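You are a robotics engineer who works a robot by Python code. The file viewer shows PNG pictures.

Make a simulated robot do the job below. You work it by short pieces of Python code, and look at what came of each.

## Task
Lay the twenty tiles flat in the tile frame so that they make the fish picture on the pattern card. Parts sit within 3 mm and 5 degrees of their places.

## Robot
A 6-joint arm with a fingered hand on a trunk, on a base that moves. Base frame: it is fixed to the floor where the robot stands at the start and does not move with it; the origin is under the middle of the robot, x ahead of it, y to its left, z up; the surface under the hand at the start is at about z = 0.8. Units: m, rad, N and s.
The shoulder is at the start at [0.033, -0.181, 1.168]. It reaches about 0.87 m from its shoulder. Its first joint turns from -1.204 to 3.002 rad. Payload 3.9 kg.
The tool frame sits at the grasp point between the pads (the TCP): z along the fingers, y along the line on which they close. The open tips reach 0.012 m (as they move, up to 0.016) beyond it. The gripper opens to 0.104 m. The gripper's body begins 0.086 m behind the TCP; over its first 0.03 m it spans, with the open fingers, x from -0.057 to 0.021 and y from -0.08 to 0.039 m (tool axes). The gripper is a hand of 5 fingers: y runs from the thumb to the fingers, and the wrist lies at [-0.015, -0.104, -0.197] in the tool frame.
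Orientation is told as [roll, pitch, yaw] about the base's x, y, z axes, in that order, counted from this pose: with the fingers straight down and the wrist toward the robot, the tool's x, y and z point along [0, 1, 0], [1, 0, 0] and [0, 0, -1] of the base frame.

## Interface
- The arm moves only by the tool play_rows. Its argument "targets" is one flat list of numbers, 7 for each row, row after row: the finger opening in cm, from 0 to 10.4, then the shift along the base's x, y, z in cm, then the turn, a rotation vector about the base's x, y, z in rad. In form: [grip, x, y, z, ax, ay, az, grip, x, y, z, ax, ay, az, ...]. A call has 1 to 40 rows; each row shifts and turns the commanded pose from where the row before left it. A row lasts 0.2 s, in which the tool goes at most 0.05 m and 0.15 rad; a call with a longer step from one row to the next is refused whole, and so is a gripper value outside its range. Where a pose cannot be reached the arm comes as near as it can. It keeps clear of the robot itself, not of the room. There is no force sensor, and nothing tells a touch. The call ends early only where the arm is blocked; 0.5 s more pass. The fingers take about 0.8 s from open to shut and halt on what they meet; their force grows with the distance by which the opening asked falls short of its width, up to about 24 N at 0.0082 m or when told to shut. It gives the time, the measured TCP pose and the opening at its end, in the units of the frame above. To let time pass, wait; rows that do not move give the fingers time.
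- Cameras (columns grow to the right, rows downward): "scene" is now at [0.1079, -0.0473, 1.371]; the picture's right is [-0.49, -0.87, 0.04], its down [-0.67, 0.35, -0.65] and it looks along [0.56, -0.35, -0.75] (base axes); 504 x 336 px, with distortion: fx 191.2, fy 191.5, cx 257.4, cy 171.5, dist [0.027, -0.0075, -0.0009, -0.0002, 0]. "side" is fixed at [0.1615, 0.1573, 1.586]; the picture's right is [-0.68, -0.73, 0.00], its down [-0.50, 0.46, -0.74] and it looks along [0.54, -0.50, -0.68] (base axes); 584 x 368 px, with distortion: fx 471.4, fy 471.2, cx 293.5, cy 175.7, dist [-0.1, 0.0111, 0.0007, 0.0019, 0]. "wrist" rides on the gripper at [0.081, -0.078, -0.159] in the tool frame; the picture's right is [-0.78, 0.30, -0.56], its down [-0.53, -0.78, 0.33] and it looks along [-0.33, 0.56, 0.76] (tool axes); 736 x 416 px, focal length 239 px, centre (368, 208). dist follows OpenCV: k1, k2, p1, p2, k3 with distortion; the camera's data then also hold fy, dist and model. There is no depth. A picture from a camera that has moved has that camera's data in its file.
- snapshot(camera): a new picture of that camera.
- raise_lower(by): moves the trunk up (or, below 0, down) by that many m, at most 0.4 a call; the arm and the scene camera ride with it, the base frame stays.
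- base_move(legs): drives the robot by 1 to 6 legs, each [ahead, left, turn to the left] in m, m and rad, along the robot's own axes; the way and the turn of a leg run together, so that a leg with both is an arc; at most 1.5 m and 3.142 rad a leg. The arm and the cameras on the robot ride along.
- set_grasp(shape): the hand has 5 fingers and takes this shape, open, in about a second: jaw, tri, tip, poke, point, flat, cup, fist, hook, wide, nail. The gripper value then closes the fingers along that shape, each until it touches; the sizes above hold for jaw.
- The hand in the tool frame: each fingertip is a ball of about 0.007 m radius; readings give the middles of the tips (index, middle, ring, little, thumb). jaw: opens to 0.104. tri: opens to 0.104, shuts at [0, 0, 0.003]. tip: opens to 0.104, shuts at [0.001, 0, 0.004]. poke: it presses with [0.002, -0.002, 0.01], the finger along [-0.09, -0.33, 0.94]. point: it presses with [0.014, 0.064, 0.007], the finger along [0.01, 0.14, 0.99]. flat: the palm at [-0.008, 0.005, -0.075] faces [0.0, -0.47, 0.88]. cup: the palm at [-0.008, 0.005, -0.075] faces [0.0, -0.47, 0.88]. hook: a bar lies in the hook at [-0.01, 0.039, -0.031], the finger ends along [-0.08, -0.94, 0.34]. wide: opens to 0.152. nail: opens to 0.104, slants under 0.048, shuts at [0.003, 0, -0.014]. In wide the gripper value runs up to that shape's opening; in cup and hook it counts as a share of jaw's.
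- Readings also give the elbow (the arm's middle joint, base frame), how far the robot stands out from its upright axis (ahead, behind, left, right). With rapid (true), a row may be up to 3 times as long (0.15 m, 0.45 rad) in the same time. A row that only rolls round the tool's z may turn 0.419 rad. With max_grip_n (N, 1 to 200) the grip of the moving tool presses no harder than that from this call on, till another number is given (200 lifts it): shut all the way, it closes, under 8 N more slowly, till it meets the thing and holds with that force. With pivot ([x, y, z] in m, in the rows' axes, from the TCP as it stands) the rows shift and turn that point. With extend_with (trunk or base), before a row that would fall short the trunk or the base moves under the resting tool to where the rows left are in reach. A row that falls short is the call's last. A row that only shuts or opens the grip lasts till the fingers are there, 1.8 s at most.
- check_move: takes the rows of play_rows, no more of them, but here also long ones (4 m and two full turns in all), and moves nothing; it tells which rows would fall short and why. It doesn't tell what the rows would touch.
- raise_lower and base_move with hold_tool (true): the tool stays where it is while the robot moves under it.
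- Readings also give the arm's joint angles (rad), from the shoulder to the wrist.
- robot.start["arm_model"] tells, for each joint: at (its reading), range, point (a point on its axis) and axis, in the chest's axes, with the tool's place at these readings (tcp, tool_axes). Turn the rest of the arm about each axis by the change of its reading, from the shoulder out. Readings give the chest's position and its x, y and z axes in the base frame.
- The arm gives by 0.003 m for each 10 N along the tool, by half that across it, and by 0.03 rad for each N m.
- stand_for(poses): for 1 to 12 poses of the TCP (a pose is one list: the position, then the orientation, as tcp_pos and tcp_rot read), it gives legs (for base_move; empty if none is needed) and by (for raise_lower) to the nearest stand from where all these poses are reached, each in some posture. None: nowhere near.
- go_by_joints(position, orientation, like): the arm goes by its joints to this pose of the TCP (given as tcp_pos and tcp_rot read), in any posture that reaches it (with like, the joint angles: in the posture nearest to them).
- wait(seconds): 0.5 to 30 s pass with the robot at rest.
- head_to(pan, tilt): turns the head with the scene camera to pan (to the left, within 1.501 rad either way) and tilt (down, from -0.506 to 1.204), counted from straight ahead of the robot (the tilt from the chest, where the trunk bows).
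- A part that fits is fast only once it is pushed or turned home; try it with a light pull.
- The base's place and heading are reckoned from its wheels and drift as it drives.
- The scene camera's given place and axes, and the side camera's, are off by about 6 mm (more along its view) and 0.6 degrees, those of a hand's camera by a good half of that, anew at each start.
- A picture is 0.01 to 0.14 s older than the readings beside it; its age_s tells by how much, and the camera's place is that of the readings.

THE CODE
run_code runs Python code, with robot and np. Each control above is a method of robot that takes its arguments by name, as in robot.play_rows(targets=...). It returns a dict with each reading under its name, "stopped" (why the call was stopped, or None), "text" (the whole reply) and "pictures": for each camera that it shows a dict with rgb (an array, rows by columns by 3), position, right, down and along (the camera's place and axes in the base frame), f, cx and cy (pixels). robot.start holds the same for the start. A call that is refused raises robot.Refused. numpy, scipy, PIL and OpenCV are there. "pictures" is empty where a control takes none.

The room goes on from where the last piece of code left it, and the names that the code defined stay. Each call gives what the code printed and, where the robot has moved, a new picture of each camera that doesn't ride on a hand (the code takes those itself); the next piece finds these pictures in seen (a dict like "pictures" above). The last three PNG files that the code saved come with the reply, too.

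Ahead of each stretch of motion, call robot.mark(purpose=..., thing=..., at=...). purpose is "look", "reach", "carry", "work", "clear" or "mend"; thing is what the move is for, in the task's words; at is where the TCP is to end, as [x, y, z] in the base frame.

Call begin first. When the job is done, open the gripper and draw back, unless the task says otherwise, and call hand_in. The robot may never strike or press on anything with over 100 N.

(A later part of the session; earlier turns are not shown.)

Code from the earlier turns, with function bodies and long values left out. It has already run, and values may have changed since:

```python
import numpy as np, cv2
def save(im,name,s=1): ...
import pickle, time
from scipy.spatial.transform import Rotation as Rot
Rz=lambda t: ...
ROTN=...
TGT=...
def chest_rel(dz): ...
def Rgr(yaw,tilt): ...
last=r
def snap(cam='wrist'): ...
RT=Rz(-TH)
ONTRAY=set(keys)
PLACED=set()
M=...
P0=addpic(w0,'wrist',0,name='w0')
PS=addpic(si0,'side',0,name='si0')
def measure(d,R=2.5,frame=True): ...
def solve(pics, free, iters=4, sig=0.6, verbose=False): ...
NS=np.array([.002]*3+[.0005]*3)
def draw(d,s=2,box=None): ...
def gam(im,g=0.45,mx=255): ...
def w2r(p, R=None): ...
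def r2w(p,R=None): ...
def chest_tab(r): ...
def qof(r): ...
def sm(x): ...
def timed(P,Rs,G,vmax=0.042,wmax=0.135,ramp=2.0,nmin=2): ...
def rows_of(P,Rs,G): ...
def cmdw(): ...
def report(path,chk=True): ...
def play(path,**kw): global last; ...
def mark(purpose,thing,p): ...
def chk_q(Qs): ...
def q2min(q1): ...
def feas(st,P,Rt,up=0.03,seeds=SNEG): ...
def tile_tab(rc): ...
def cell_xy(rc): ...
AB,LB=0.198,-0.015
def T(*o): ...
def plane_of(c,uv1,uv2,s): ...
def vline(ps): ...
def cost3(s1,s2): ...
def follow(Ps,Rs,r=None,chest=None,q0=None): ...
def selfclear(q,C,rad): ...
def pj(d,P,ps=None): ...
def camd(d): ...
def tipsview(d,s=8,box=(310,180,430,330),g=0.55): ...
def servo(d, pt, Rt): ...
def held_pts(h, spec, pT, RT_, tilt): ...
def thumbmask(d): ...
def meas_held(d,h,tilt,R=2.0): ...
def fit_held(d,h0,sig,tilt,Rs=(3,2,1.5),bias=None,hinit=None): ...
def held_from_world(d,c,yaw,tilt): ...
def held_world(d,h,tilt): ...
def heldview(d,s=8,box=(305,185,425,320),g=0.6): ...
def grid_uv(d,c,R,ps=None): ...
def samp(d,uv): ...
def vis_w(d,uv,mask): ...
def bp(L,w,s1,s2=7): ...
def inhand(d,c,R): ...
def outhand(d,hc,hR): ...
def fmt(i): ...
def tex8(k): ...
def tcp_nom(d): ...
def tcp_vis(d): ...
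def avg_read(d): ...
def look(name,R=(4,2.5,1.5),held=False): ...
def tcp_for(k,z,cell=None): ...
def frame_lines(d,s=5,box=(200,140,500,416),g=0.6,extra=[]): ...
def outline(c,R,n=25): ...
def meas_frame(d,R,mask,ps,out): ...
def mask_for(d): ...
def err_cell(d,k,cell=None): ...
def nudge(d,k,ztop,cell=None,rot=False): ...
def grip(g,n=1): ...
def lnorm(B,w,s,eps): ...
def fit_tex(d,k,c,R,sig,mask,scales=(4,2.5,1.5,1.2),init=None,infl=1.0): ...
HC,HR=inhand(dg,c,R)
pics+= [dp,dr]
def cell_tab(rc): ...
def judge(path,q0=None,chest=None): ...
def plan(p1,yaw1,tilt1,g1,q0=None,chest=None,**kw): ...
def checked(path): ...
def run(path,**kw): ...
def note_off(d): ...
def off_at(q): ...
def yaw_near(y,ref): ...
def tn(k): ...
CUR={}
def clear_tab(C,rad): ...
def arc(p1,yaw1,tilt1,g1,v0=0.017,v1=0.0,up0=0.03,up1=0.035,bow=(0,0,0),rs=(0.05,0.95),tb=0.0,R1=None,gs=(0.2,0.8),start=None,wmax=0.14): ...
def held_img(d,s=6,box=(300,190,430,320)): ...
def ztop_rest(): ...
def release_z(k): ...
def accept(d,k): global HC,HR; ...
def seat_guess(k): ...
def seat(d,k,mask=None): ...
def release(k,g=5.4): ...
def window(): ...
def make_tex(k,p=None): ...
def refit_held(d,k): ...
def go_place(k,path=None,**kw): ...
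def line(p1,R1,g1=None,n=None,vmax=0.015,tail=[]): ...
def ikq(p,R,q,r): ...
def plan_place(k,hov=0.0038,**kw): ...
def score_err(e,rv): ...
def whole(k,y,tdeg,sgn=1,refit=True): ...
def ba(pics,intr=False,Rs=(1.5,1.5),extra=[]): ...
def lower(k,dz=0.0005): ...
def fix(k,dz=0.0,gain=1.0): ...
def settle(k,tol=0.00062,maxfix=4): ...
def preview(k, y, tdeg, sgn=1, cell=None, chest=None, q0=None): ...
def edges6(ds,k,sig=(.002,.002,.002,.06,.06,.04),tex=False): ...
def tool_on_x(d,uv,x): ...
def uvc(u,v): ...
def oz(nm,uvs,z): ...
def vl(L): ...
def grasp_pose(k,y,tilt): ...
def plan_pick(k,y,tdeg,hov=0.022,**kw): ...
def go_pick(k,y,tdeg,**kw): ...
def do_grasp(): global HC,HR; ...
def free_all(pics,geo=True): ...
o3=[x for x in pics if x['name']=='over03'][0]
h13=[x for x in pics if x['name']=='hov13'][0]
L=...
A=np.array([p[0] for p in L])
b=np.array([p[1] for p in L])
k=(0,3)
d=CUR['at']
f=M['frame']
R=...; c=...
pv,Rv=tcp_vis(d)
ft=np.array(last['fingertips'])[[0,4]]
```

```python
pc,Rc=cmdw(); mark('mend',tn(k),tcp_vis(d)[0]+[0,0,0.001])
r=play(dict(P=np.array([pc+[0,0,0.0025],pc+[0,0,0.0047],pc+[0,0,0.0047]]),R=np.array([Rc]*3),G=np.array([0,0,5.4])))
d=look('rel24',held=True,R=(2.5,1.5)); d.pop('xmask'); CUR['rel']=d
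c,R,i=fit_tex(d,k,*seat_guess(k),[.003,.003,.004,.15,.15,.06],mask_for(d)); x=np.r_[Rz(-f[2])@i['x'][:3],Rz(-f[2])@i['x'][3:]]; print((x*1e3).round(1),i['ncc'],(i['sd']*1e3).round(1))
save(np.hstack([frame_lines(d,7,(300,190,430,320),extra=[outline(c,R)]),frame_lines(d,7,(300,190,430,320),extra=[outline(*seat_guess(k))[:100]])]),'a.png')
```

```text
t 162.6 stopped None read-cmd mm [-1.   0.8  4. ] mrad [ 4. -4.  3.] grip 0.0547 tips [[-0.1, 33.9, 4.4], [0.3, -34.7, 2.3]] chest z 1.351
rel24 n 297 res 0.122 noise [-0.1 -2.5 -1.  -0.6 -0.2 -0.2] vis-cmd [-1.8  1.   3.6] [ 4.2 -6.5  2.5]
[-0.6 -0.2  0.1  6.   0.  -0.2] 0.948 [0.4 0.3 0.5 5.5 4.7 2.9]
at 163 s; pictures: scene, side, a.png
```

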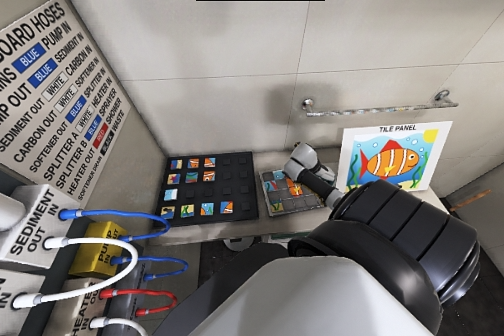

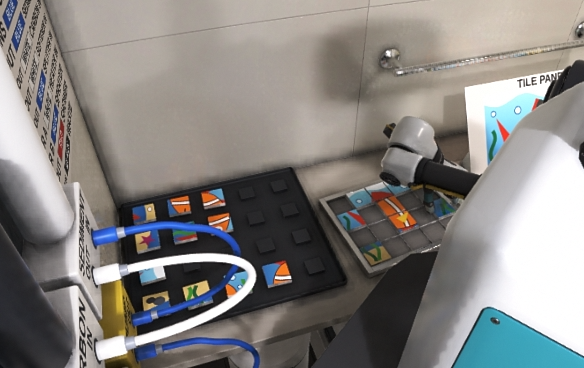

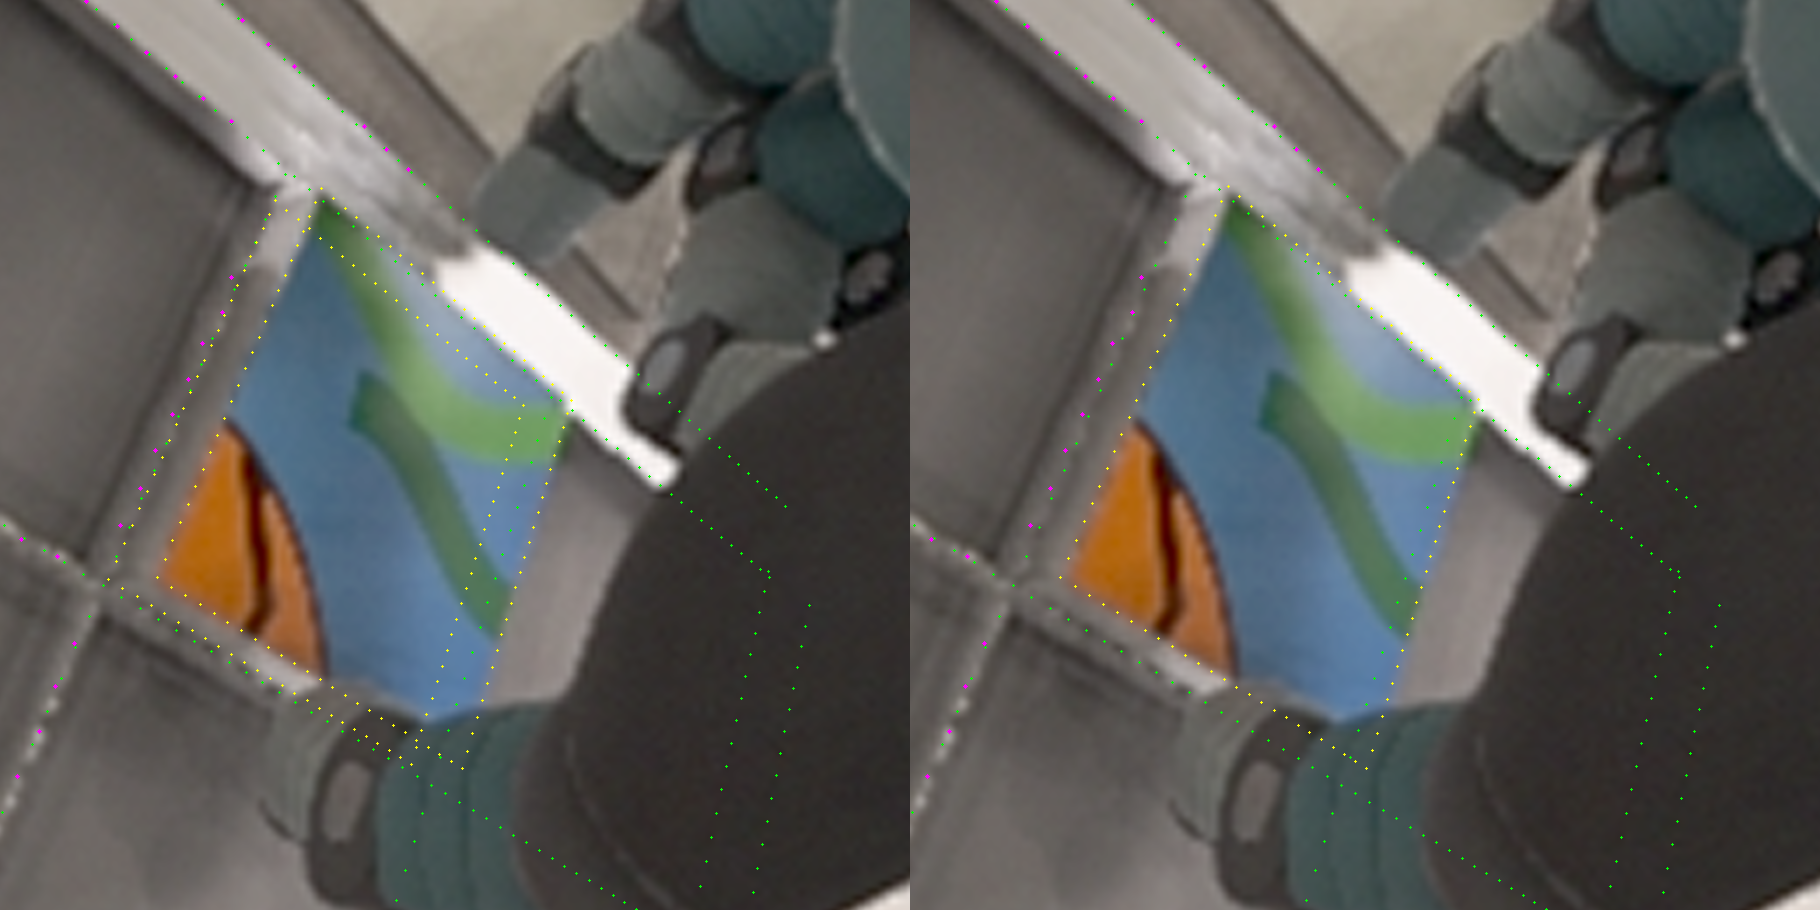

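```python
PLACED.add(k); d['placed'].add(k); M['placed'][k]=np.r_[c[:2],M['frame'][2]+ROTN[k]*np.pi/2]; pics.append(d)
def grasp_pose(k,y,tilt):
    t=M['tile'][k]; yaw=y*np.pi/2+t[2]; wall=CUR.get('wall',0); fy=np.array([np.cos(yaw),np.sin(yaw),0]); lf=np.array([-np.sin(yaw),np.cos(yaw),0])
    R=Rot.from_rotvec(-lf*(0.038 if wall else 0.02)).as_matrix()@Rgr(yaw,tilt)
    return np.r_[t[:2],M['geo'][1]-0.0036]-R@np.array([-0.0002,-0.0009,0.0037])-fy*0.0013*wall,R
def release_z(k):
    rr,cc=TGT[k]; y=(CUR['y']+ROTN[k])%4; dirn=[(-1,0),(0,-1),(1,0),(0,1)][y]; nb=[(rr+dirn[0],cc+dirn[1]),(rr-dirn[0],cc-dirn[1])]
    occ={TGT[p] for p in PLACED}; f=M['frame']
    zs=np.array([ztop_rest() if n in occ else f[6] if not(0<=n[0]<4 and 0<=n[1]<5) else f[7]-0.0005 for n in nb])
    ft=np.array(last['fingertips'])[[0,4]]; drop=-((ft-HC)@HR[:,2])
    return (zs+drop+np.array([0.0083,0.0086])).max(),zs
def touched():
    a=np.array(CUR['over']['r']['fingertips'])[[0,4]]; b=np.array(last['fingertips'])[[0,4]]; return np.abs(a-b).max()>0.0003
def lower(k,dz=0.0004):
    d=CUR['over']; z=release_z(k)[0]; pp,Rp=tcp_for(k,z); pv,Rv=tcp_vis(d); pc0,Rc0=r2w(*d['cmd'])
    yw=Rot.from_matrix(Rp@Rv.T).as_rotvec()[2]; yw=0 if abs(yw)<0.008 else np.sign(yw)*(abs(yw)-0.003); Rc=Rz(yw)@Rc0
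    pc,_=nudge(d,k,z+dz); assert np.linalg.norm((pc-pc0)[:2])<0.007
    play(line(pc,Rc,vmax=0.005)); d=look('at%d%d'%TGT[k],held=True,R=(2.5,1.5)); CUR['at']=d; CUR['z']=z; accept(d,k); return d,err_cell(d,k)
def settle(k,tol=0.00062,maxfix=3):
    dp,(e,rv)=lower(k)
    for j in range(maxfix):
        if score_err(e,rv)<=tol: break
        assert not touched(),'a fingertip touches'
        dp,(e,rv)=fix(k,0.0 if j==0 else 0.01,0.8)
    return score_err(e,rv)
_ct=clear_tab
def clear_tab(C,rad):
    d=_ct(C,rad); t=np.clip(((C[...,0]-0.6235)*0.155+(C[...,2]-0.805)*0.267)/(0.155**2+0.267**2),0,1)
    near=np.stack([0.6235+0.155*t+0.002,np.minimum(C[...,1],-0.391),0.805+0.267*t],-1)
    d['card']=(np.linalg.norm(C-near,axis=-1)-0.002-rad).min(-1); return d
rem=sorted(ONTRAY); TF=np.radians([-33,-28,-22,-16,-11,-6,0,6,11,16,20]); nT=len(TF)
def gp(kk,y,t):
    wall=(kk[0]==0 and y==0) or (kk[1]==0 and y==1); CUR['wall']=int(wall); p,R=grasp_pose(kk,y,t); CUR['wall']=0; return p,R
GP=[gp(kk,y,t) for kk in rem for y in range(4) for t in TF]
PF=np.array([g[0] for g in GP]+[np.r_[cell_xy(TGT[kk]),0.833] for kk in rem for y in range(4) for t in TF])
RF=np.array([g[1] for g in GP]+[Rz(ROTN[kk]*np.pi/2+M['frame'][2]-M['tile'][kk][2])@GP[(i*4+y)*nT+j][1] for i,kk in enumerate(rem) for y in range(4) for j in range(nT)])
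print(r2w(RT@np.r_[last['robot x, y, heading'][:2],0]),last['robot x, y, heading'],chest_tab(last)[0],(np.array([AB,LB,0])+Rz(0.595)@chest_rel(0.181)[0]))
TB4={}; t0=time.time()
for psi in (0.595,0.7,0.8,0.9,1.0,1.1,1.2,1.3):
    for dz in (0.13,0.181): TB4[(AB,LB,psi,dz)]=feas((AB,LB,psi,dz),PF,RF,0.025)[0].reshape(2,len(rem),4,nT)
def opts(m): return '; '.join(f"y{y}:"+','.join(f"{int(np.degrees(TF[j]).round())}({int(m[y,j]*1000)})" for j in range(nT) if m[y,j]>0.002) for y in range(4) if m[y].max()>0.002)
for i,kk in enumerate(rem):
    print(kk,TGT[kk],ROTN[kk])
    for st in TB4:
        o=opts(TB4[st].min(0)[i])
        if o and st[3]>0.15: print('    ',st[2],o)
print('nose tile picks'); i=rem.index((3,2))
for st in TB4:
    if st[3]>0.15: print(st[2],'pick',opts(TB4[st][0][i]),'| place',opts(TB4[st][1][i]))
```

```text
[ 0.19904506 -0.01568068  0.        ] [0.1739, -0.0981, 0.156] [ 0.17434551 -0.03609005  1.351     ] [ 0.17866926 -0.03496628  1.3511    ]
(0, 0) (3, 2) -1
     0.9 y1:-33(4),-28(4)
     1.0 y1:-33(4)
(0, 1) (2, 3) 1
(0, 2) (1, 1) 1
     0.595 y0:0(6),6(6),11(6),16(2)
     0.7 y0:-6(6),0(6),6(6),11(6),16(2)
     0.8 y0:0(6),6(6),11(6),16(2); y1:-16(13),-11(10),-6(6)
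     0.9 y0:11(6); y1:-16(13),-11(10),-6(5)
     1.0 y1:-16(13),-11(10),-6(5)
     1.1 y1:-11(10),-6(5)
(1, 0) (3, 1) 1
     0.595 y1:-22(4)
     0.7 y0:20(6); y1:-33(4),-28(4),-22(4),-16(4),-11(4)
     0.8 y0:20(11); y1:-28(4),-22(4),-16(4),-11(4),-6(4)
     0.9 y1:-16(4),-11(4),-6(4),0(4)
     1.0 y1:6(4)
(1, 1) (2, 0) 1
     0.7 y0:-6(3),0(13),6(19),11(25),16(33),20(41); y1:-33(36),-28(46),-22(61),-16(80)
     0.8 y0:0(19),6(25),11(33),16(42),20(51); y1:-33(36),-28(46),-22(61),-16(80),-11(81),-6(81)
     0.9 y0:16(54),20(51); y1:-33(36),-28(46),-22(61),-16(80),-11(81),-6(81),0(81),6(67)
     1.0 y1:-22(61),-16(80),-11(81),-6(81),0(81),6(67),11(47),16(29)
     1.1 y1:0(81),6(67),11(47),16(29),20(14)
     1.2 y1:16(29),20(14)
(1, 2) (1, 3) 1
     0.9 y1:11(15),16(16),20(14)
     1.0 y1:11(15),16(16),20(14)
     1.1 y1:11(15),16(16),20(14)
(2, 0) (0, 0) 1
     1.1 y1:11(3)
     1.2 y1:11(3),16(4),20(4); y2:-22(10),-16(6)
     1.3 y1:11(3),16(4),20(4); y2:-22(10)
(3, 0) (3, 3) 2
     0.7 y1:16(5),20(5); y2:-33(30)
     0.8 y1:11(5),16(5),20(5); y2:-33(30),-28(25)
(3, 1) (3, 4) 2
     0.595 y1:20(11); y2:-33(37),-28(32),-22(25)
     0.7 y1:11(12),16(11),20(11); y2:-33(37)
(3, 2) (1, 4) 0
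(3, 3) (2, 1) 1
     0.7 y1:-16(39),-11(53)
     0.8 y1:-22(24),-16(39),-11(53),-6(69),0(76)
     0.9 y1:-22(24),-16(39),-11(53),-6(69),0(76),6(80),11(87)
     1.0 y1:-11(53),-6(69),0(76),6(80),11(87),16(95),20(103); y2:-11(114),-6(112)
     1.1 y1:11(87),16(95),20(103); y2:-28(95),-22(107),-16(116)
     1.2 y2:-33(86)
nose tile picks
0.595 pick y1:11(101); y2:-33(92),-28(92) | place y0:-33(44),-28(42),-22(39),-16(32),-11(23),-6(13),0(2); y3:-33(19),-28(21),-22(19),-16(18),-11(17),-6(17),0(16),6(16),11(15),16(15),20(14)
0.7 pick y1:6(89),11(101),16(113),20(124); y2:-33(92),-28(92) | place y0:-33(44),-28(42),-22(39); y3:-22(19),-16(18),-11(17),-6(17),0(16),6(16),11(15),16(15),20(14)
0.8 pick y1:0(78),6(89),11(101),16(113),20(124); y2:-33(92),-28(92),-22(91) | place y0:-33(44); y3:-28(21),-22(19),-16(18),-11(17),-6(17),0(16),6(16),11(15),16(15)
0.9 pick y1:-11(53),-6(66),0(78),6(89),11(101),16(113),20(124); y2:-33(92),-28(92),-22(91),-16(90) | place y3:-33(19),-28(22),-22(19),-16(18),-11(17)
1.0 pick y1:-22(36),-16(44),-11(55),-6(68),0(78),6(89),11(101),16(113),20(124); y2:-33(92),-28(92),-22(91),-16(90),-11(90) | place y3:-33(19),-28(21),-22(19)
1.1 pick y1:-28(40),-22(45),-16(51),-11(60),-6(68),0(78),6(89),11(101),16(113),20(124); y2:-33(92),-28(92),-22(91),-16(90),-11(90),-6(90),0(90) | place y3:-33(19)
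1.2 pick y0:20(26); y1:-33(50),-28(51),-22(54),-16(59),-11(63),-6(68),0(78),6(89),11(101),16(113),20(124); y2:-33(92),-28(92),-22(91),-16(90),-11(90),-6(90),0(90),6(90) | place 
1.3 pick y0:11(2),16(21),20(35); y1:-33(56),-28(57),-22(58),-16(59),-11(63),-6(68),0(78),6(89),11(101),16(113),20(124); y2:-33(92),-28(92),-22(91),-16(90),-11(90),-6(90),0(90),6(90),11(90) | place
at 163 s; pictures: none, as the robot has not moved
```

```python
import inspect
from PIL import Image
s_=snap('side'); w_=snap('wrist'); c_=snap('scene')
Image.fromarray(s_['rgb']).resize((1168,736),Image.LANCZOS).save('a.png')
Image.fromarray(w_['rgb']).resize((1472,832),Image.LANCZOS).save('b.png')
Image.fromarray(c_['rgb']).resize((1008,672),Image.LANCZOS).save('c.png')
```

```text
at 163 s; pictures: a.png, b.png, c.png
```

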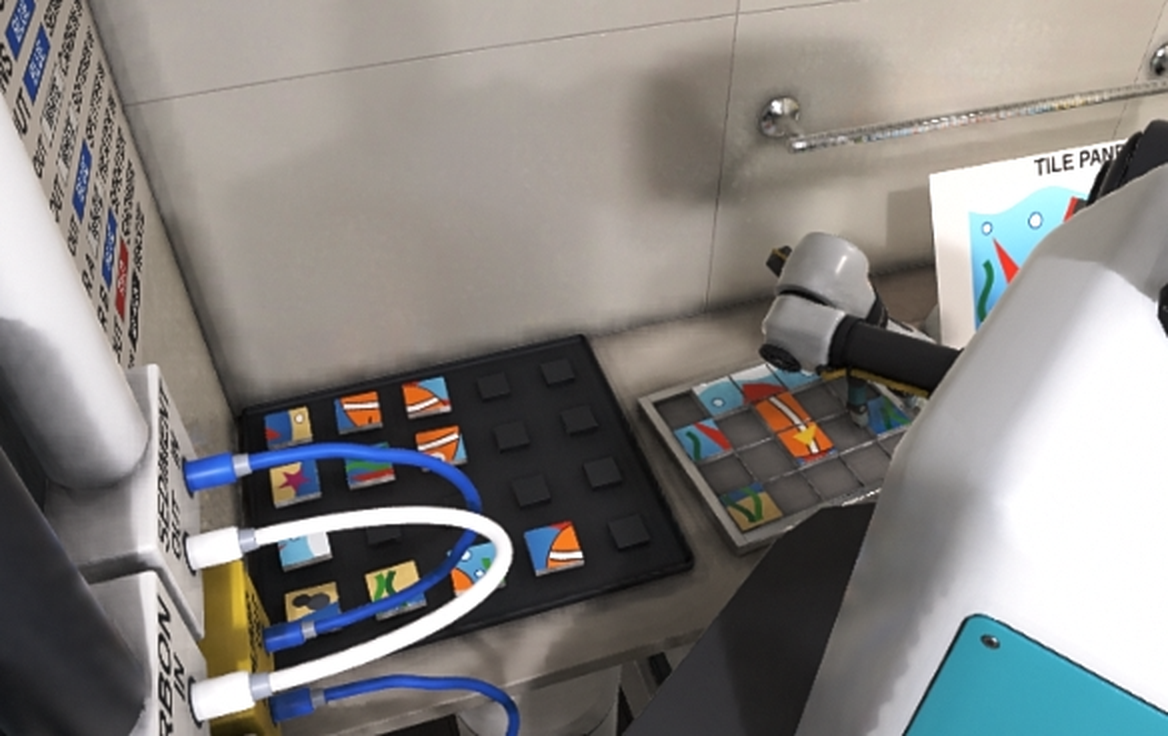

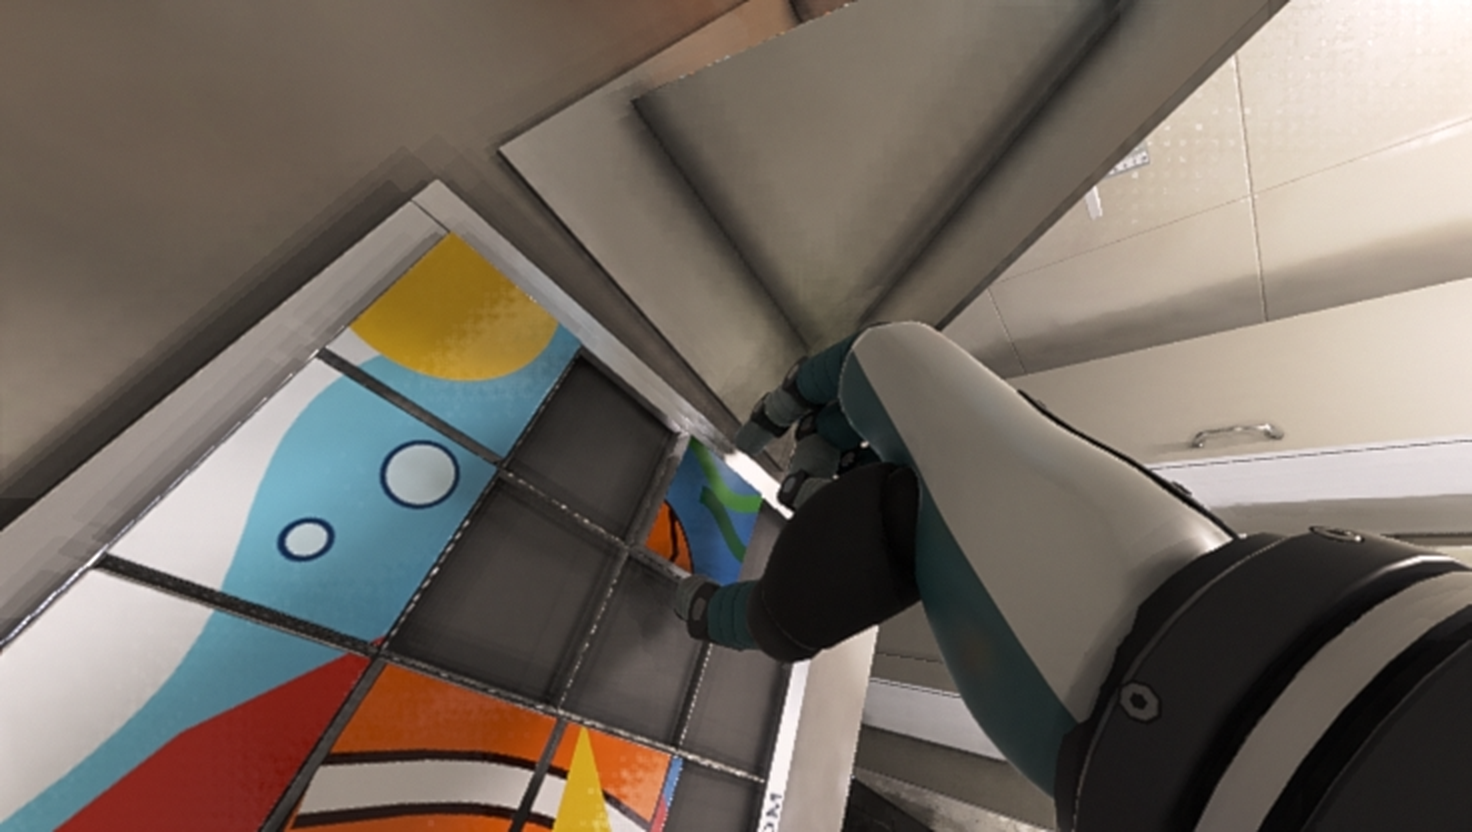

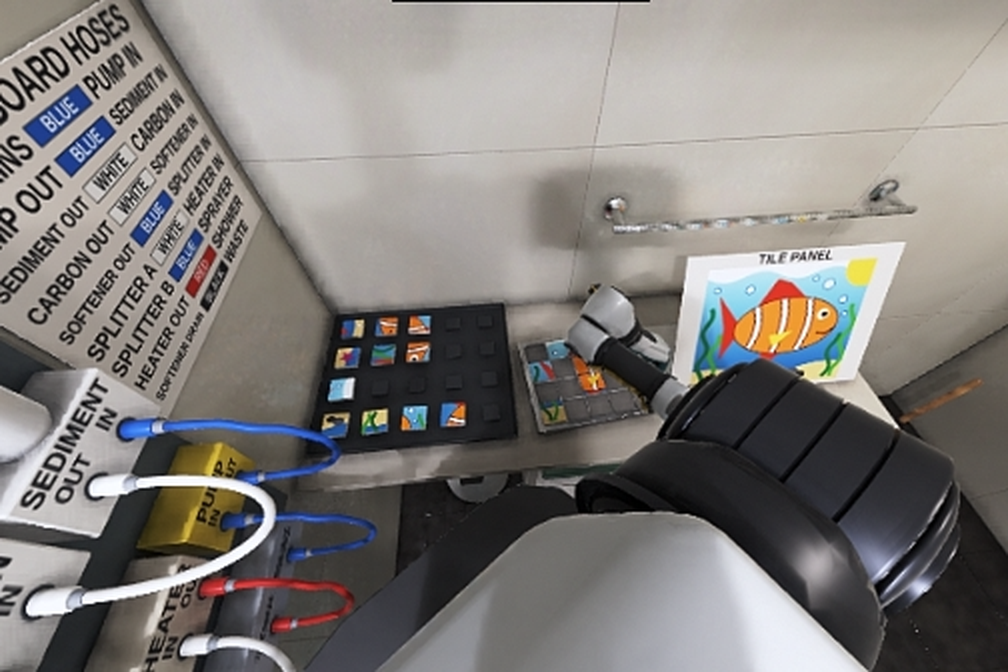

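```python
print({k:ROTN[k] for k in PLACED})
CUR.update(wall=1)
for t in (-6,0,4,8,11): preview((0,2),0,t)
CUR.update(wall=0)
for t in (-22,-25,-28,-31): preview((3,1),2,t,-1)
print([d['name'] for d in pics])
for k in [(2,1),(0,4),(0,3)]: edges6(window(),k)
```

```text
{(2, 4): 0, (0, 4): 0, (3, 4): 0, (2, 1): 2, (0, 3): 2, (1, 4): -1, (2, 3): -1, (2, 2): -1, (1, 3): 1}
(0, 2) 0 -6 -- | q[-0.23  0.9   1.6   1.5  -1.02 -1.33] env card 66 q2 0.85 cam 46
(0, 2) 0 0 q[ 0.78 -0.08  0.34 -0.76 -0.7   1.16] env back 6 q2 0.18 cam 51 | q[-0.13  0.86  1.51  1.5  -1.18 -1.31] env card 60 q2 0.82 cam 38
(0, 2) 0 4 q[ 0.72 -0.07  0.47 -0.66 -0.69  1.09] env back 7 q2 0.18 cam 47 | q[-0.06  0.83  1.45  1.49 -1.28 -1.3 ] env rail 48 q2 0.79 cam 33
(0, 2) 0 8 q[ 0.67 -0.06  0.56 -0.57 -0.68  1.05] env back 7 q2 0.18 cam 44 | q[ 0.01  0.8   1.37  1.47 -1.37 -1.29] env rail 34 q2 0.76 cam 25
(0, 2) 0 11 q[ 0.64 -0.05  0.62 -0.5  -0.66  1.02] env back 7 q2 0.18 cam 42 | q[ 0.06  0.78  1.31  1.46 -1.44 -1.29] env rail 24 q2 0.75 cam 19
(3, 1) 2 -22 q[ 0.75 -0.15  0.63  0.56 -1.73 -2.61] env hose 58 q2 0.09 cam 84 | q[-0.91  0.83  1.87 -0.35 -0.88  1.29] env card 25 q2 0.78 cam 54
(3, 1) 2 -25 q[ 0.71 -0.14  0.69  0.6  -1.74 -2.63] env hose 63 q2 0.10 cam 85 | q[-0.87  0.77  1.87 -0.37 -0.93  1.2 ] env card 28 q2 0.72 cam 52
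(3, 1) 2 -28 q[ 0.68 -0.13  0.74  0.65 -1.75 -2.66] env hose 69 q2 0.11 cam 85 | q[-0.83  0.71  1.87 -0.4  -0.97  1.12] env card 31 q2 0.66 cam 48
(3, 1) 2 -31 q[ 0.66 -0.11  0.78  0.69 -1.75 -2.68] env hose 76 q2 0.12 cam 85 | q[-0.79  0.66  1.85 -0.44 -1.01  1.05] env card 35 q2 0.61 cam 44
['w0', 'w1', 'w2', 'si0', 'hover14', 'grip14', 'lift14', 'over03', 'at03', 'rel03', 'hov13', 'over02', 'at02', 'rel02', 'hov23', 'over22', 'rel22', 'hov22', 'over12', 'rel12', 'hov24', 'over30', 'rel30', 'hov34', 'over01', 'rel01', 'hov21', 'over10', 'rel10', 'hov04', 'over04', 'rel04', 'hov03', 'over24', 'rel24']
(2, 1) (1, 0) edges6 [-0.5  0.2 -0.2 15.2 -1.2  0.1] sd [ 0.6  0.9  1.7 34.4 39.3 22.5] views 1
(0, 4) (0, 4) edges6 [ 0.4 -0.2 -0.5 -6.1  2.3 -1.4] sd [ 0.1  0.1  0.2  8.6 11.6  2.9] views 3
(0, 3) (2, 4) edges6 [ -0.9   0.3  -0.2  25.7  -7.5 -12.6] sd [ 0.9  0.9  1.3 19.7 12.9 15.8] views 1
at 163 s; pictures: none, as the robot has not moved
```

```python
CUR.update(wall=1,sgn=1); k=(0,2)
d=go_pick(k,0,6); save(draw(d,2),'b.png'); sd=ba(window(),Rs=(1.5,))
pg,Rg=grasp_pose(k,0,CUR['tilt']); print('to grasp',((pg-tcp_vis(d)[0])*1e3).round(1),(Rot.from_matrix(Rg@tcp_vis(d)[1].T).as_rotvec()*1e3).round(1))
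```

```text
plan {'bow': (0, 0, 0), 'rs': (0.03, 0.97), 'tb': 0} bad 0 rows 17 {'back': 9, 'left': 119, 'hose': 90, 'rail': 72, 'card': 10, 'table': 131, 'q2': 120, 'cam': 38} qend [ 0.64 -0.07  0.7  -0.55 -0.79  0.97]
t 167.0 stopped None read-cmd mm [-1.4  0.4  2.8] mrad [-4.  5. -1.] grip 0.0553 tips [[0.1, 34.7, 3.3], [0.3, -34.7, 2.3]] chest z 1.3508
hov02 n 338 res 0.092 noise [-0.3 -0.7  0.4  0.2  0.8  0.1] vis-cmd [-2.1  2.4  2.6] [-2.6  5.   1. ]
to grasp mm [  3.3  -1.7 -22.7]
geo [ 47.72 824.43   8.24   0.35] ext [ 3.9 -1.1 -0.5 -0.1  0.2  4.7] frame [ 687.05 -229.08  106.69   51.11   -0.72   11.52  818.17  816.23] zp [0.8212] stand [0. 0. 0.]
to grasp [  3.2  -1.6 -22.6] [ 2.  -5.4 -1.2]
at 167 s; pictures: scene, side, b.png
```

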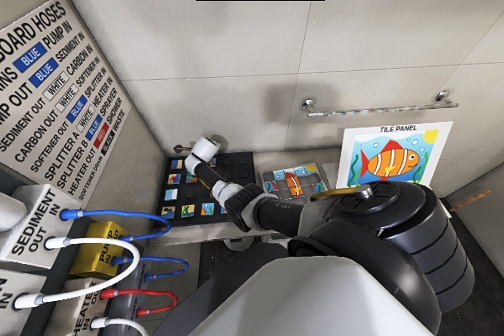

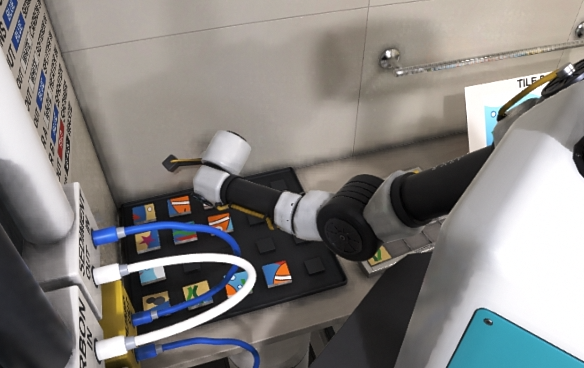

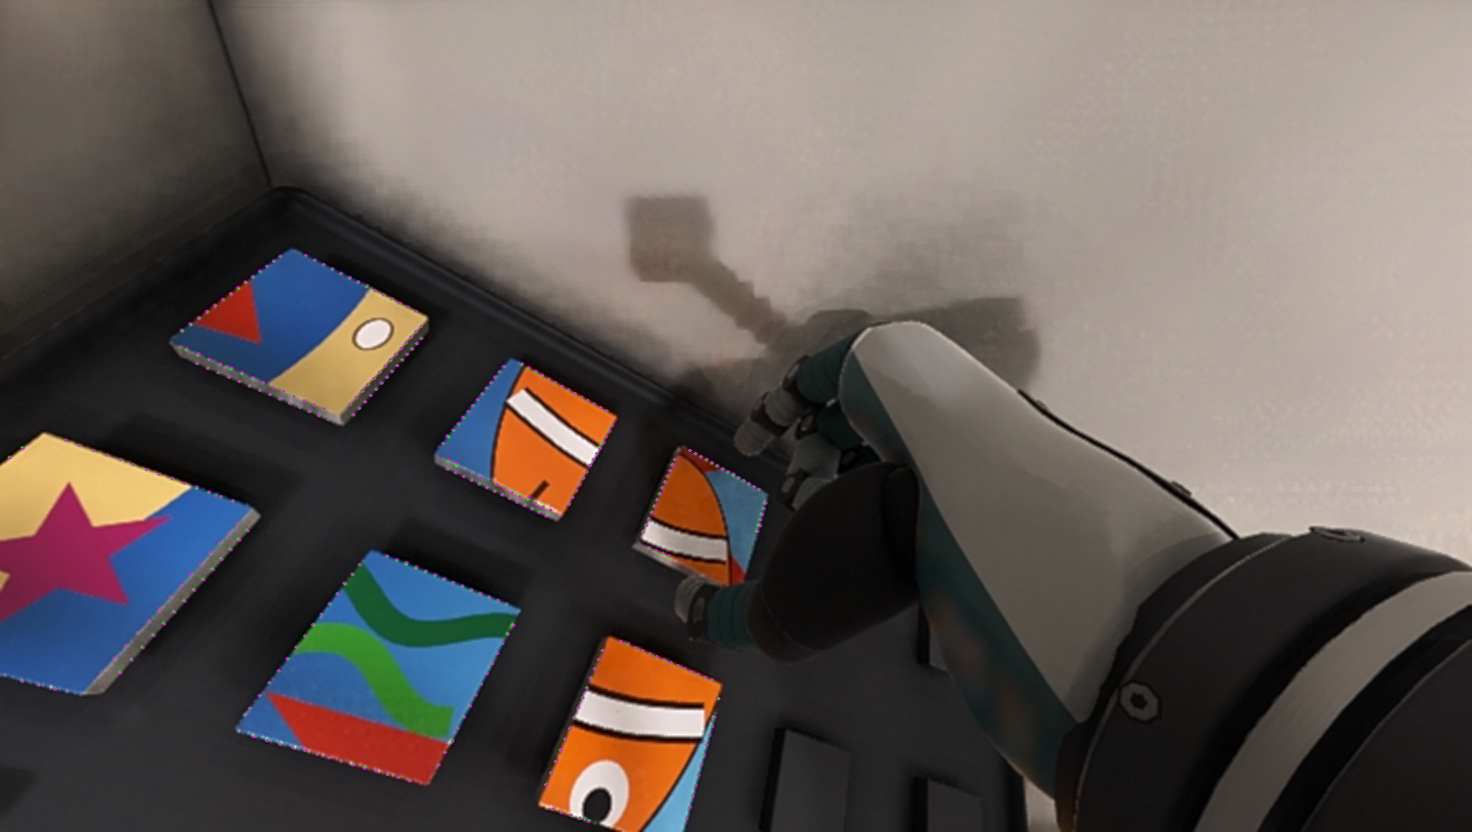

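```python
dg=do_grasp(); d=go_place(k); print('big',CUR['big'],release_z(k)); save(held_img(d),'a.png')
```

```text
t 169.4 stopped None read-cmd mm [-2.1  1.2  2.6] mrad [-5.  3.  2.] grip 0.0439 tips [[-0.6, 27.5, 3.9], [0.6, -29.7, 3.1]] chest z 1.3508
grip02 n 299 res 0.077 noise [-0.8  0.6  0.6  0.5 -0.4 -0.3] vis-cmd [-2.3  0.8  2.3] [-5.5  4.3  2.9]
grip fit x [-0.9 -0.3  0.   1.1  2.9 -0.6] sd [0.1 0.1 0.2 3.5 2.4 2. ] vis 0.76 ncc 0.974 HC [ 1.2 -0.2 -0.3] sep 57.2 tips under top [3.3 4.6]
plan {'bow': (0, 0, 0), 'rs': (0.03, 0.97), 'tb': 0} bad 0 rows 17 {'back': 4, 'left': 121, 'hose': 95, 'rail': 35, 'card': 50, 'table': 119, 'q2': 161, 'cam': 2} qend [-0.05  0.86  1.42  1.57 -1.3  -1.32]
t 174.4 stopped None read-cmd mm [-1.  -0.3  3.8] mrad [ 0. -2.  0.] grip 0.0431 tips [[-0.6, 27.5, 3.9], [0.6, -29.7, 3.1]] chest z 1.3514
over11 n 720 res 0.079 noise [-0.9 -0.4  0.7 -0.4 -0.7  0.1] vis-cmd [-1.8 -0.2  3.1] [-0.8 -2.7  2.3]
 held x [ 0.  -0.3  0.1 -5.7  4.1  6.2] sd [0.1 0.1 0.2 3.5 7.3 3.4] vis 0.76 ncc 0.974
tile-cell (up,left) mm [-0.65 -1.74] top over rim 20.52 rot mrad [-6.3  2.1  8.5]
big False (np.float64(0.8347094629899217), array([0.82119595, 0.82119595]))
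at 174 s; pictures: scene, side, a.png
```

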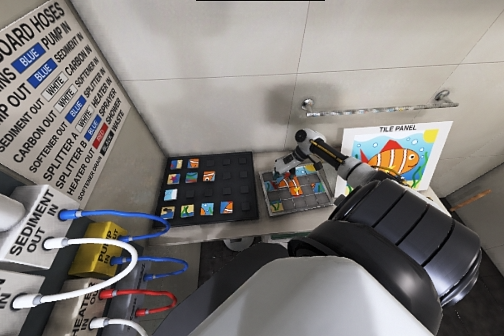

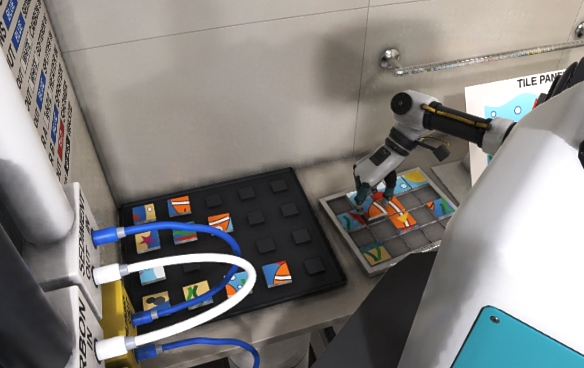

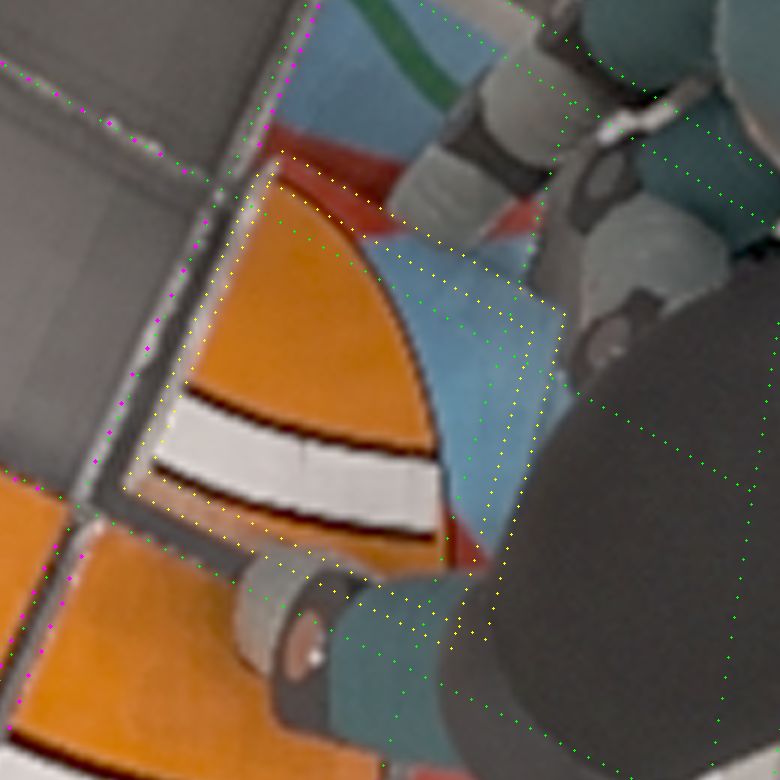

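```python
s=settle(k); print('score',s); save(held_img(CUR['at'],8),'a.png')
if s<0.00065: d=release(k)
```

```text
t 175.6 stopped None read-cmd mm [-1.  -0.2  3.1] mrad [ 0. -2.  6.] grip 0.0431 tips [[-0.6, 27.5, 3.9], [0.6, -29.7, 3.1]] chest z 1.3514
at11 n 723 res 0.081 noise [-0.1 -0.7  0.2  0.   0.   0.7] vis-cmd [-1.8  0.2  3.3] [-0.6 -2.   7.6]
 held x [ 0.  -0.3  0.1 -5.7  6.3  7. ] sd [0.1 0.1 0.2 3.6 7.1 3.4] vis 0.76 ncc 0.974
tile-cell (up,left) mm [0.13 0.44] top over rim 17.08 rot mrad [-5.8  4.9  9.1]
score 0.0005117095827870892
t 176.9 stopped None read-cmd mm [-1.  -0.3  3.3] mrad [ 0. -2.  6.] grip 0.0538 tips [[-0.4, 34.2, 3.5], [-0.7, -34.6, 3.2]] chest z 1.3514
rel11 n 718 res 0.082 noise [-0.2 -0.8  0.4 -0.2  0.2  0.8] vis-cmd [-2.   0.3  3.6] [-0.8 -2.3  7.8]
 seat (0, 2) flat [-0.1  0.5  0.   0.3  0.1 -2.2] sd [0.1 0.1 0.1 1.  1.  1.9] vis 0.73 ncc 0.963
 seat (0, 2) free [-0.5  0.   1.1 -2.3  6.3 -0.4] sd [0.2 0.2 0.4 5.2 9.3 4.2] vis 0.73 ncc 0.965
 edges [-0.5   0.39]
at 177 s; pictures: scene, side, a.png
```

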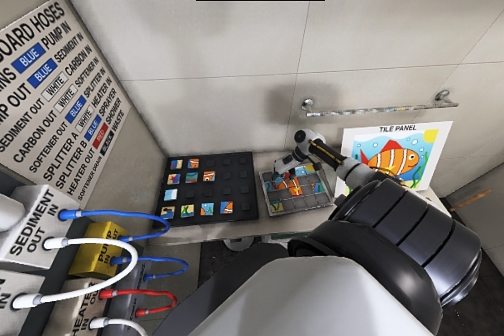

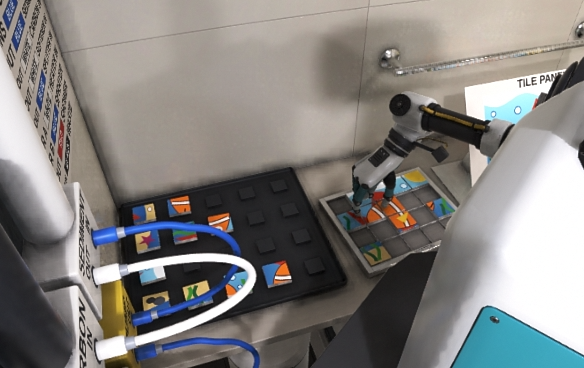

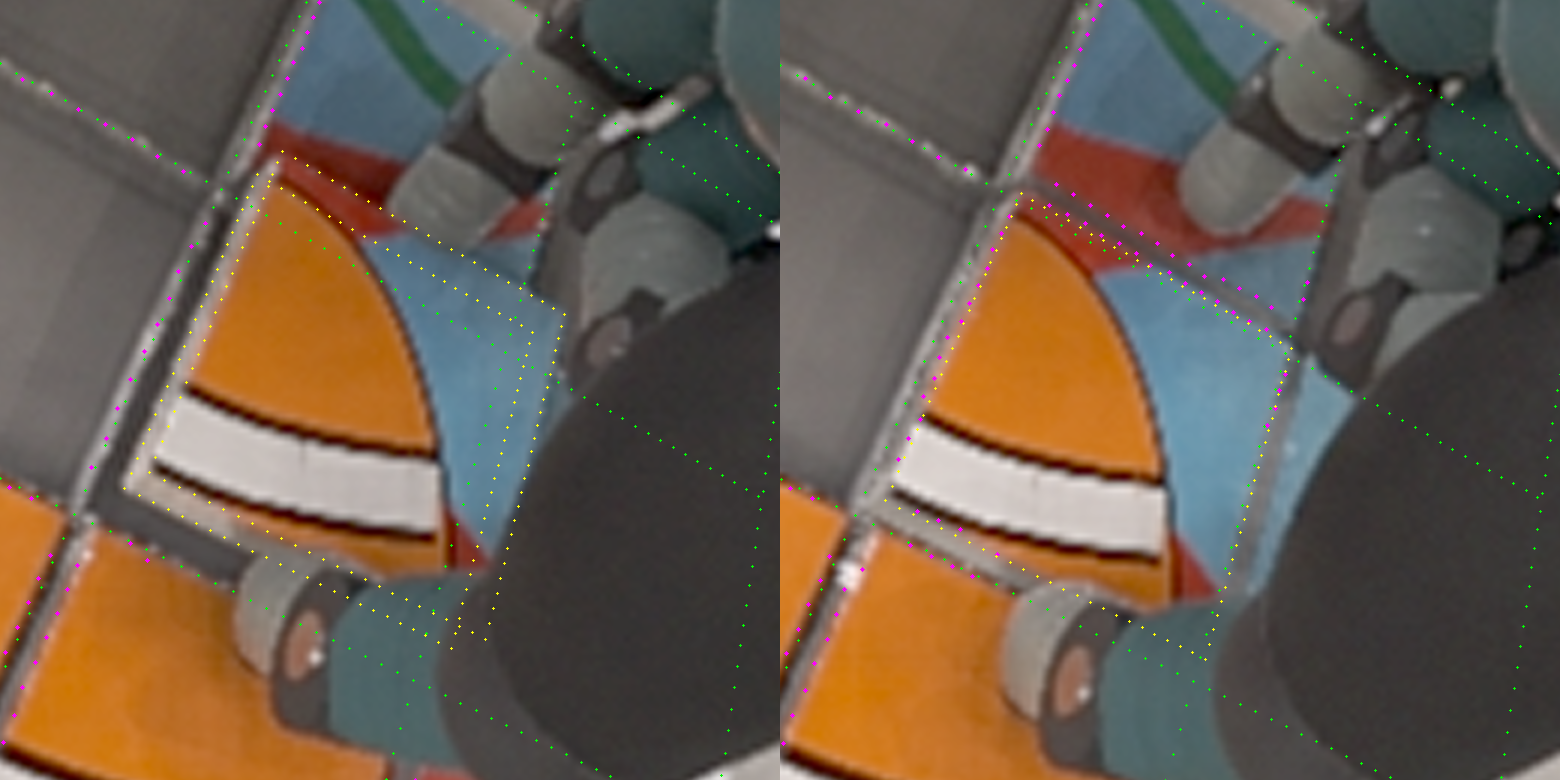

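```python
CUR.update(wall=0,sgn=-1); k=(3,1)
d=go_pick(k,2,-27); save(draw(d,2),'b.png'); sd=ba(window(),Rs=(1.5,))
pg,Rg=grasp_pose(k,2,CUR['tilt']); print('to grasp',((pg-tcp_vis(d)[0])*1e3).round(1),(Rot.from_matrix(Rg@tcp_vis(d)[1].T).as_rotvec()*1e3).round(1))
for kk in [(2,1),(0,2),(0,3)]: edges6(window(),kk)
```

```text
plan {'bow': (0, 0, 0), 'rs': (0.03, 0.97), 'tb': 0} bad 0 rows 16 {'back': 118, 'left': 103, 'hose': 65, 'rail': 35, 'card': 50, 'table': 165, 'q2': 91, 'cam': 17} qend [ 0.64 -0.14  0.89  0.64 -1.84 -2.58]
t 180.6 stopped None read-cmd mm [-1.1  0.2  5.3] mrad [ 4.  3. -0.] grip 0.0574 tips [[-0.2, 35.3, 3.5], [-0.3, -37.1, 2.2]] chest z 1.3516
hov31 n 264 res 0.075 noise [-2.1  1.4  1.6  0.4  0.5 -0.1] vis-cmd [-1.   0.7  4. ] [0.4 3.7 2.1]
to grasp mm [ -1.4   0.4 -23.6]
geo [ 47.7  824.29   8.22   0.36] ext [ 4.  -1.1 -0.5 -0.2  0.3  4.8] frame [ 687.04 -229.04  106.55   51.14   -0.79   11.49  817.98  815.95] zp [0.821] stand [0. 0. 0.]
to grasp [ -1.4   0.4 -23.7] [-1.3 -3.2 -0.7]
(2, 1) (1, 0) edges6 [-0.6  0.4  0.3  6.6  6.8 -4.2] sd [ 0.2  0.2  0.7 28.1 15.1  9.1] views 3
(0, 2) (1, 1) edges6 [-0.4  0.5 -0.1 -9.  -2.6 -9.9] sd [ 0.5  0.7  1.5 24.3 20.2 11.6] views 1
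(0, 3) (2, 4) edges6 [ -0.7   0.6   0.   27.8  -6.9 -16.8] sd [ 0.9  0.9  1.3 22.8 12.9 17. ] views 1
at 181 s; pictures: scene, side, b.png
```

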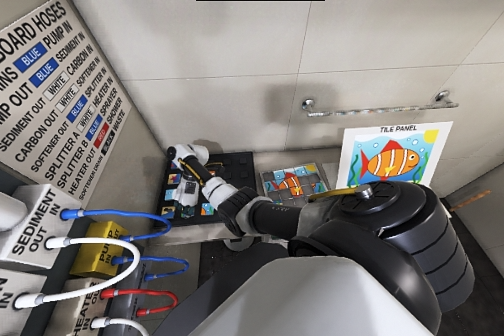

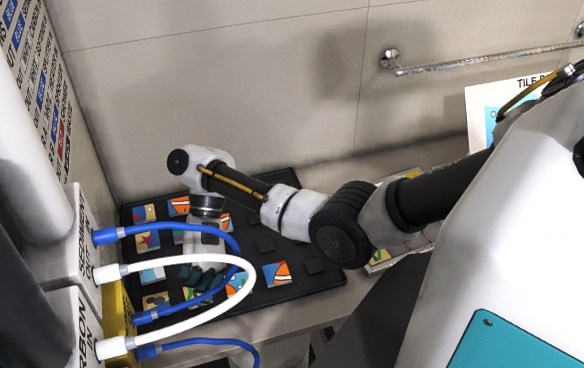

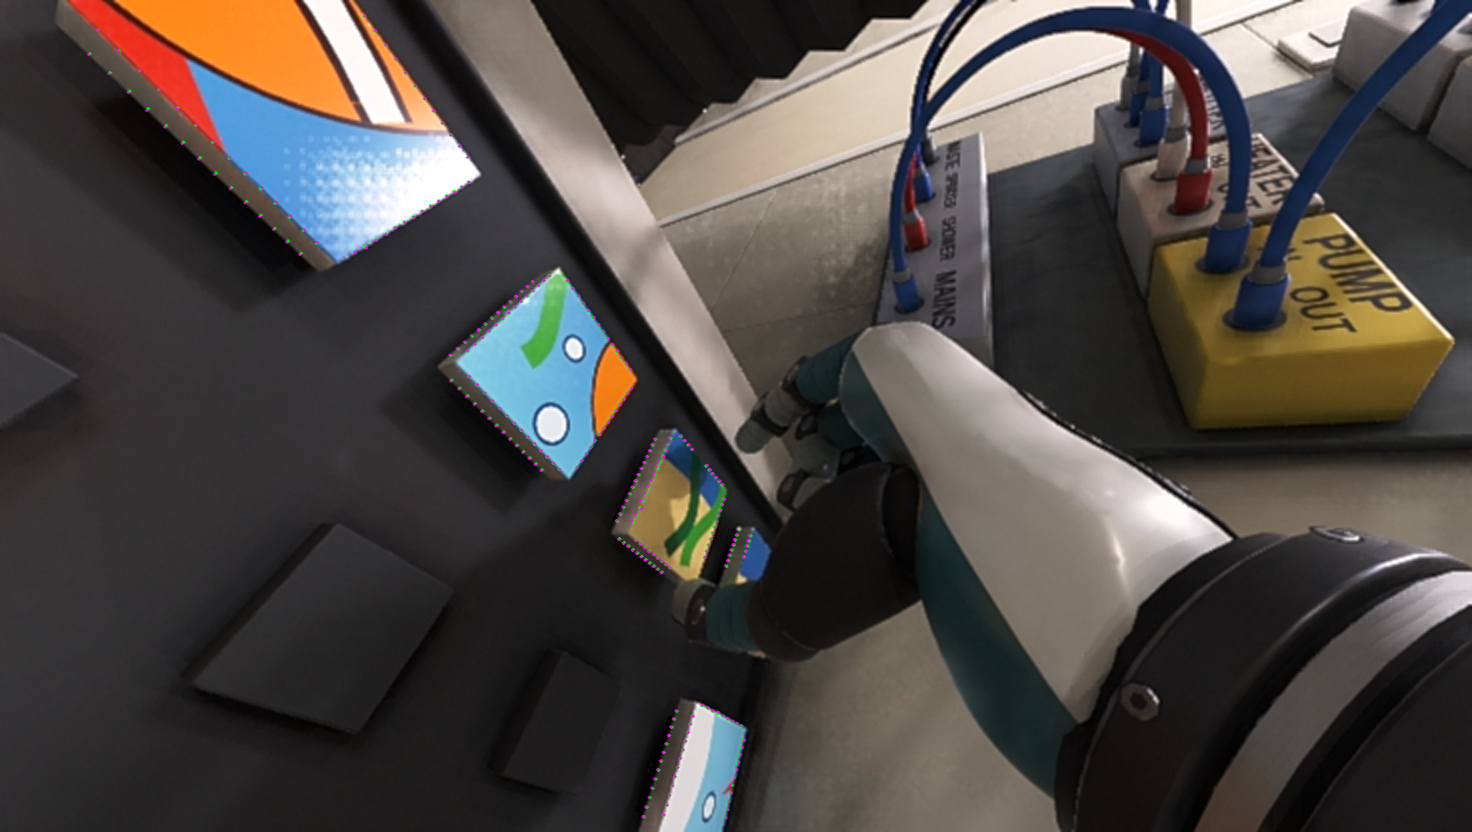

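```python
dg=do_grasp(); d=go_place(k); print('big',CUR['big'],release_z(k)); save(held_img(d),'a.png'); save(draw(d,2),'b.png')
```

```text
t 183.0 stopped None read-cmd mm [-1.1  1.6  4.9] mrad [1. 0. 1.] grip 0.0429 tips [[-0.3, 27.9, 4.2], [0.1, -31.3, 3.8]] chest z 1.3516
grip31 n 164 res 0.077 noise [-0.3  0.1  0.3  0.6 -0.1 -1. ] vis-cmd [-1.2  1.2  2.9] [ 0.4 -0.3  1.5]
grip fit x [ 0.  -0.3  0.2  0.5 -2.4 -3.6] sd [0.1 0.2 0.2 2.4 2.6 3.1] vis 0.78 ncc 0.925 HC [-1.8 -0.9 -1.2] sep 59.2 tips under top [5.  5.9]
plan {'bow': (0, 0, 0), 'rs': (0.03, 0.97), 'tb': 0} bad 0 rows 27 {'back': 135, 'left': 104, 'hose': 65, 'rail': 209, 'card': 34, 'table': 110, 'q2': 96, 'cam': 3} qend [-0.89  0.77  1.89 -0.41 -0.96  1.22]
t 190.0 stopped None read-cmd mm [-0.9  0.3  2.6] mrad [-0.  1.  3.] grip 0.0422 tips [[-0.7, 26.9, 3.6], [0.1, -31.3, 3.8]] chest z 1.3515
over34 n 414 res 0.076 noise [-1.5 -2.  -0.5  0.  -0.2  0.7] vis-cmd [-1.6  0.5  2.9] [-0.1  0.2  3. ]
 held x [-0.6  0.4 -0.2  1.   6.  -1.8] sd [0.1 0.2 0.2 3.2 3.3 3.5] vis 0.77 ncc 0.923
tile-cell (up,left) mm [-0.1  -0.05] top over rim 20.35 rot mrad [1.6 6.1 1.2]
big False (np.float64(0.8331828632802861), array([0.82095368, 0.81797817]))
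at 190 s; pictures: scene, side, a.png, b.png
```

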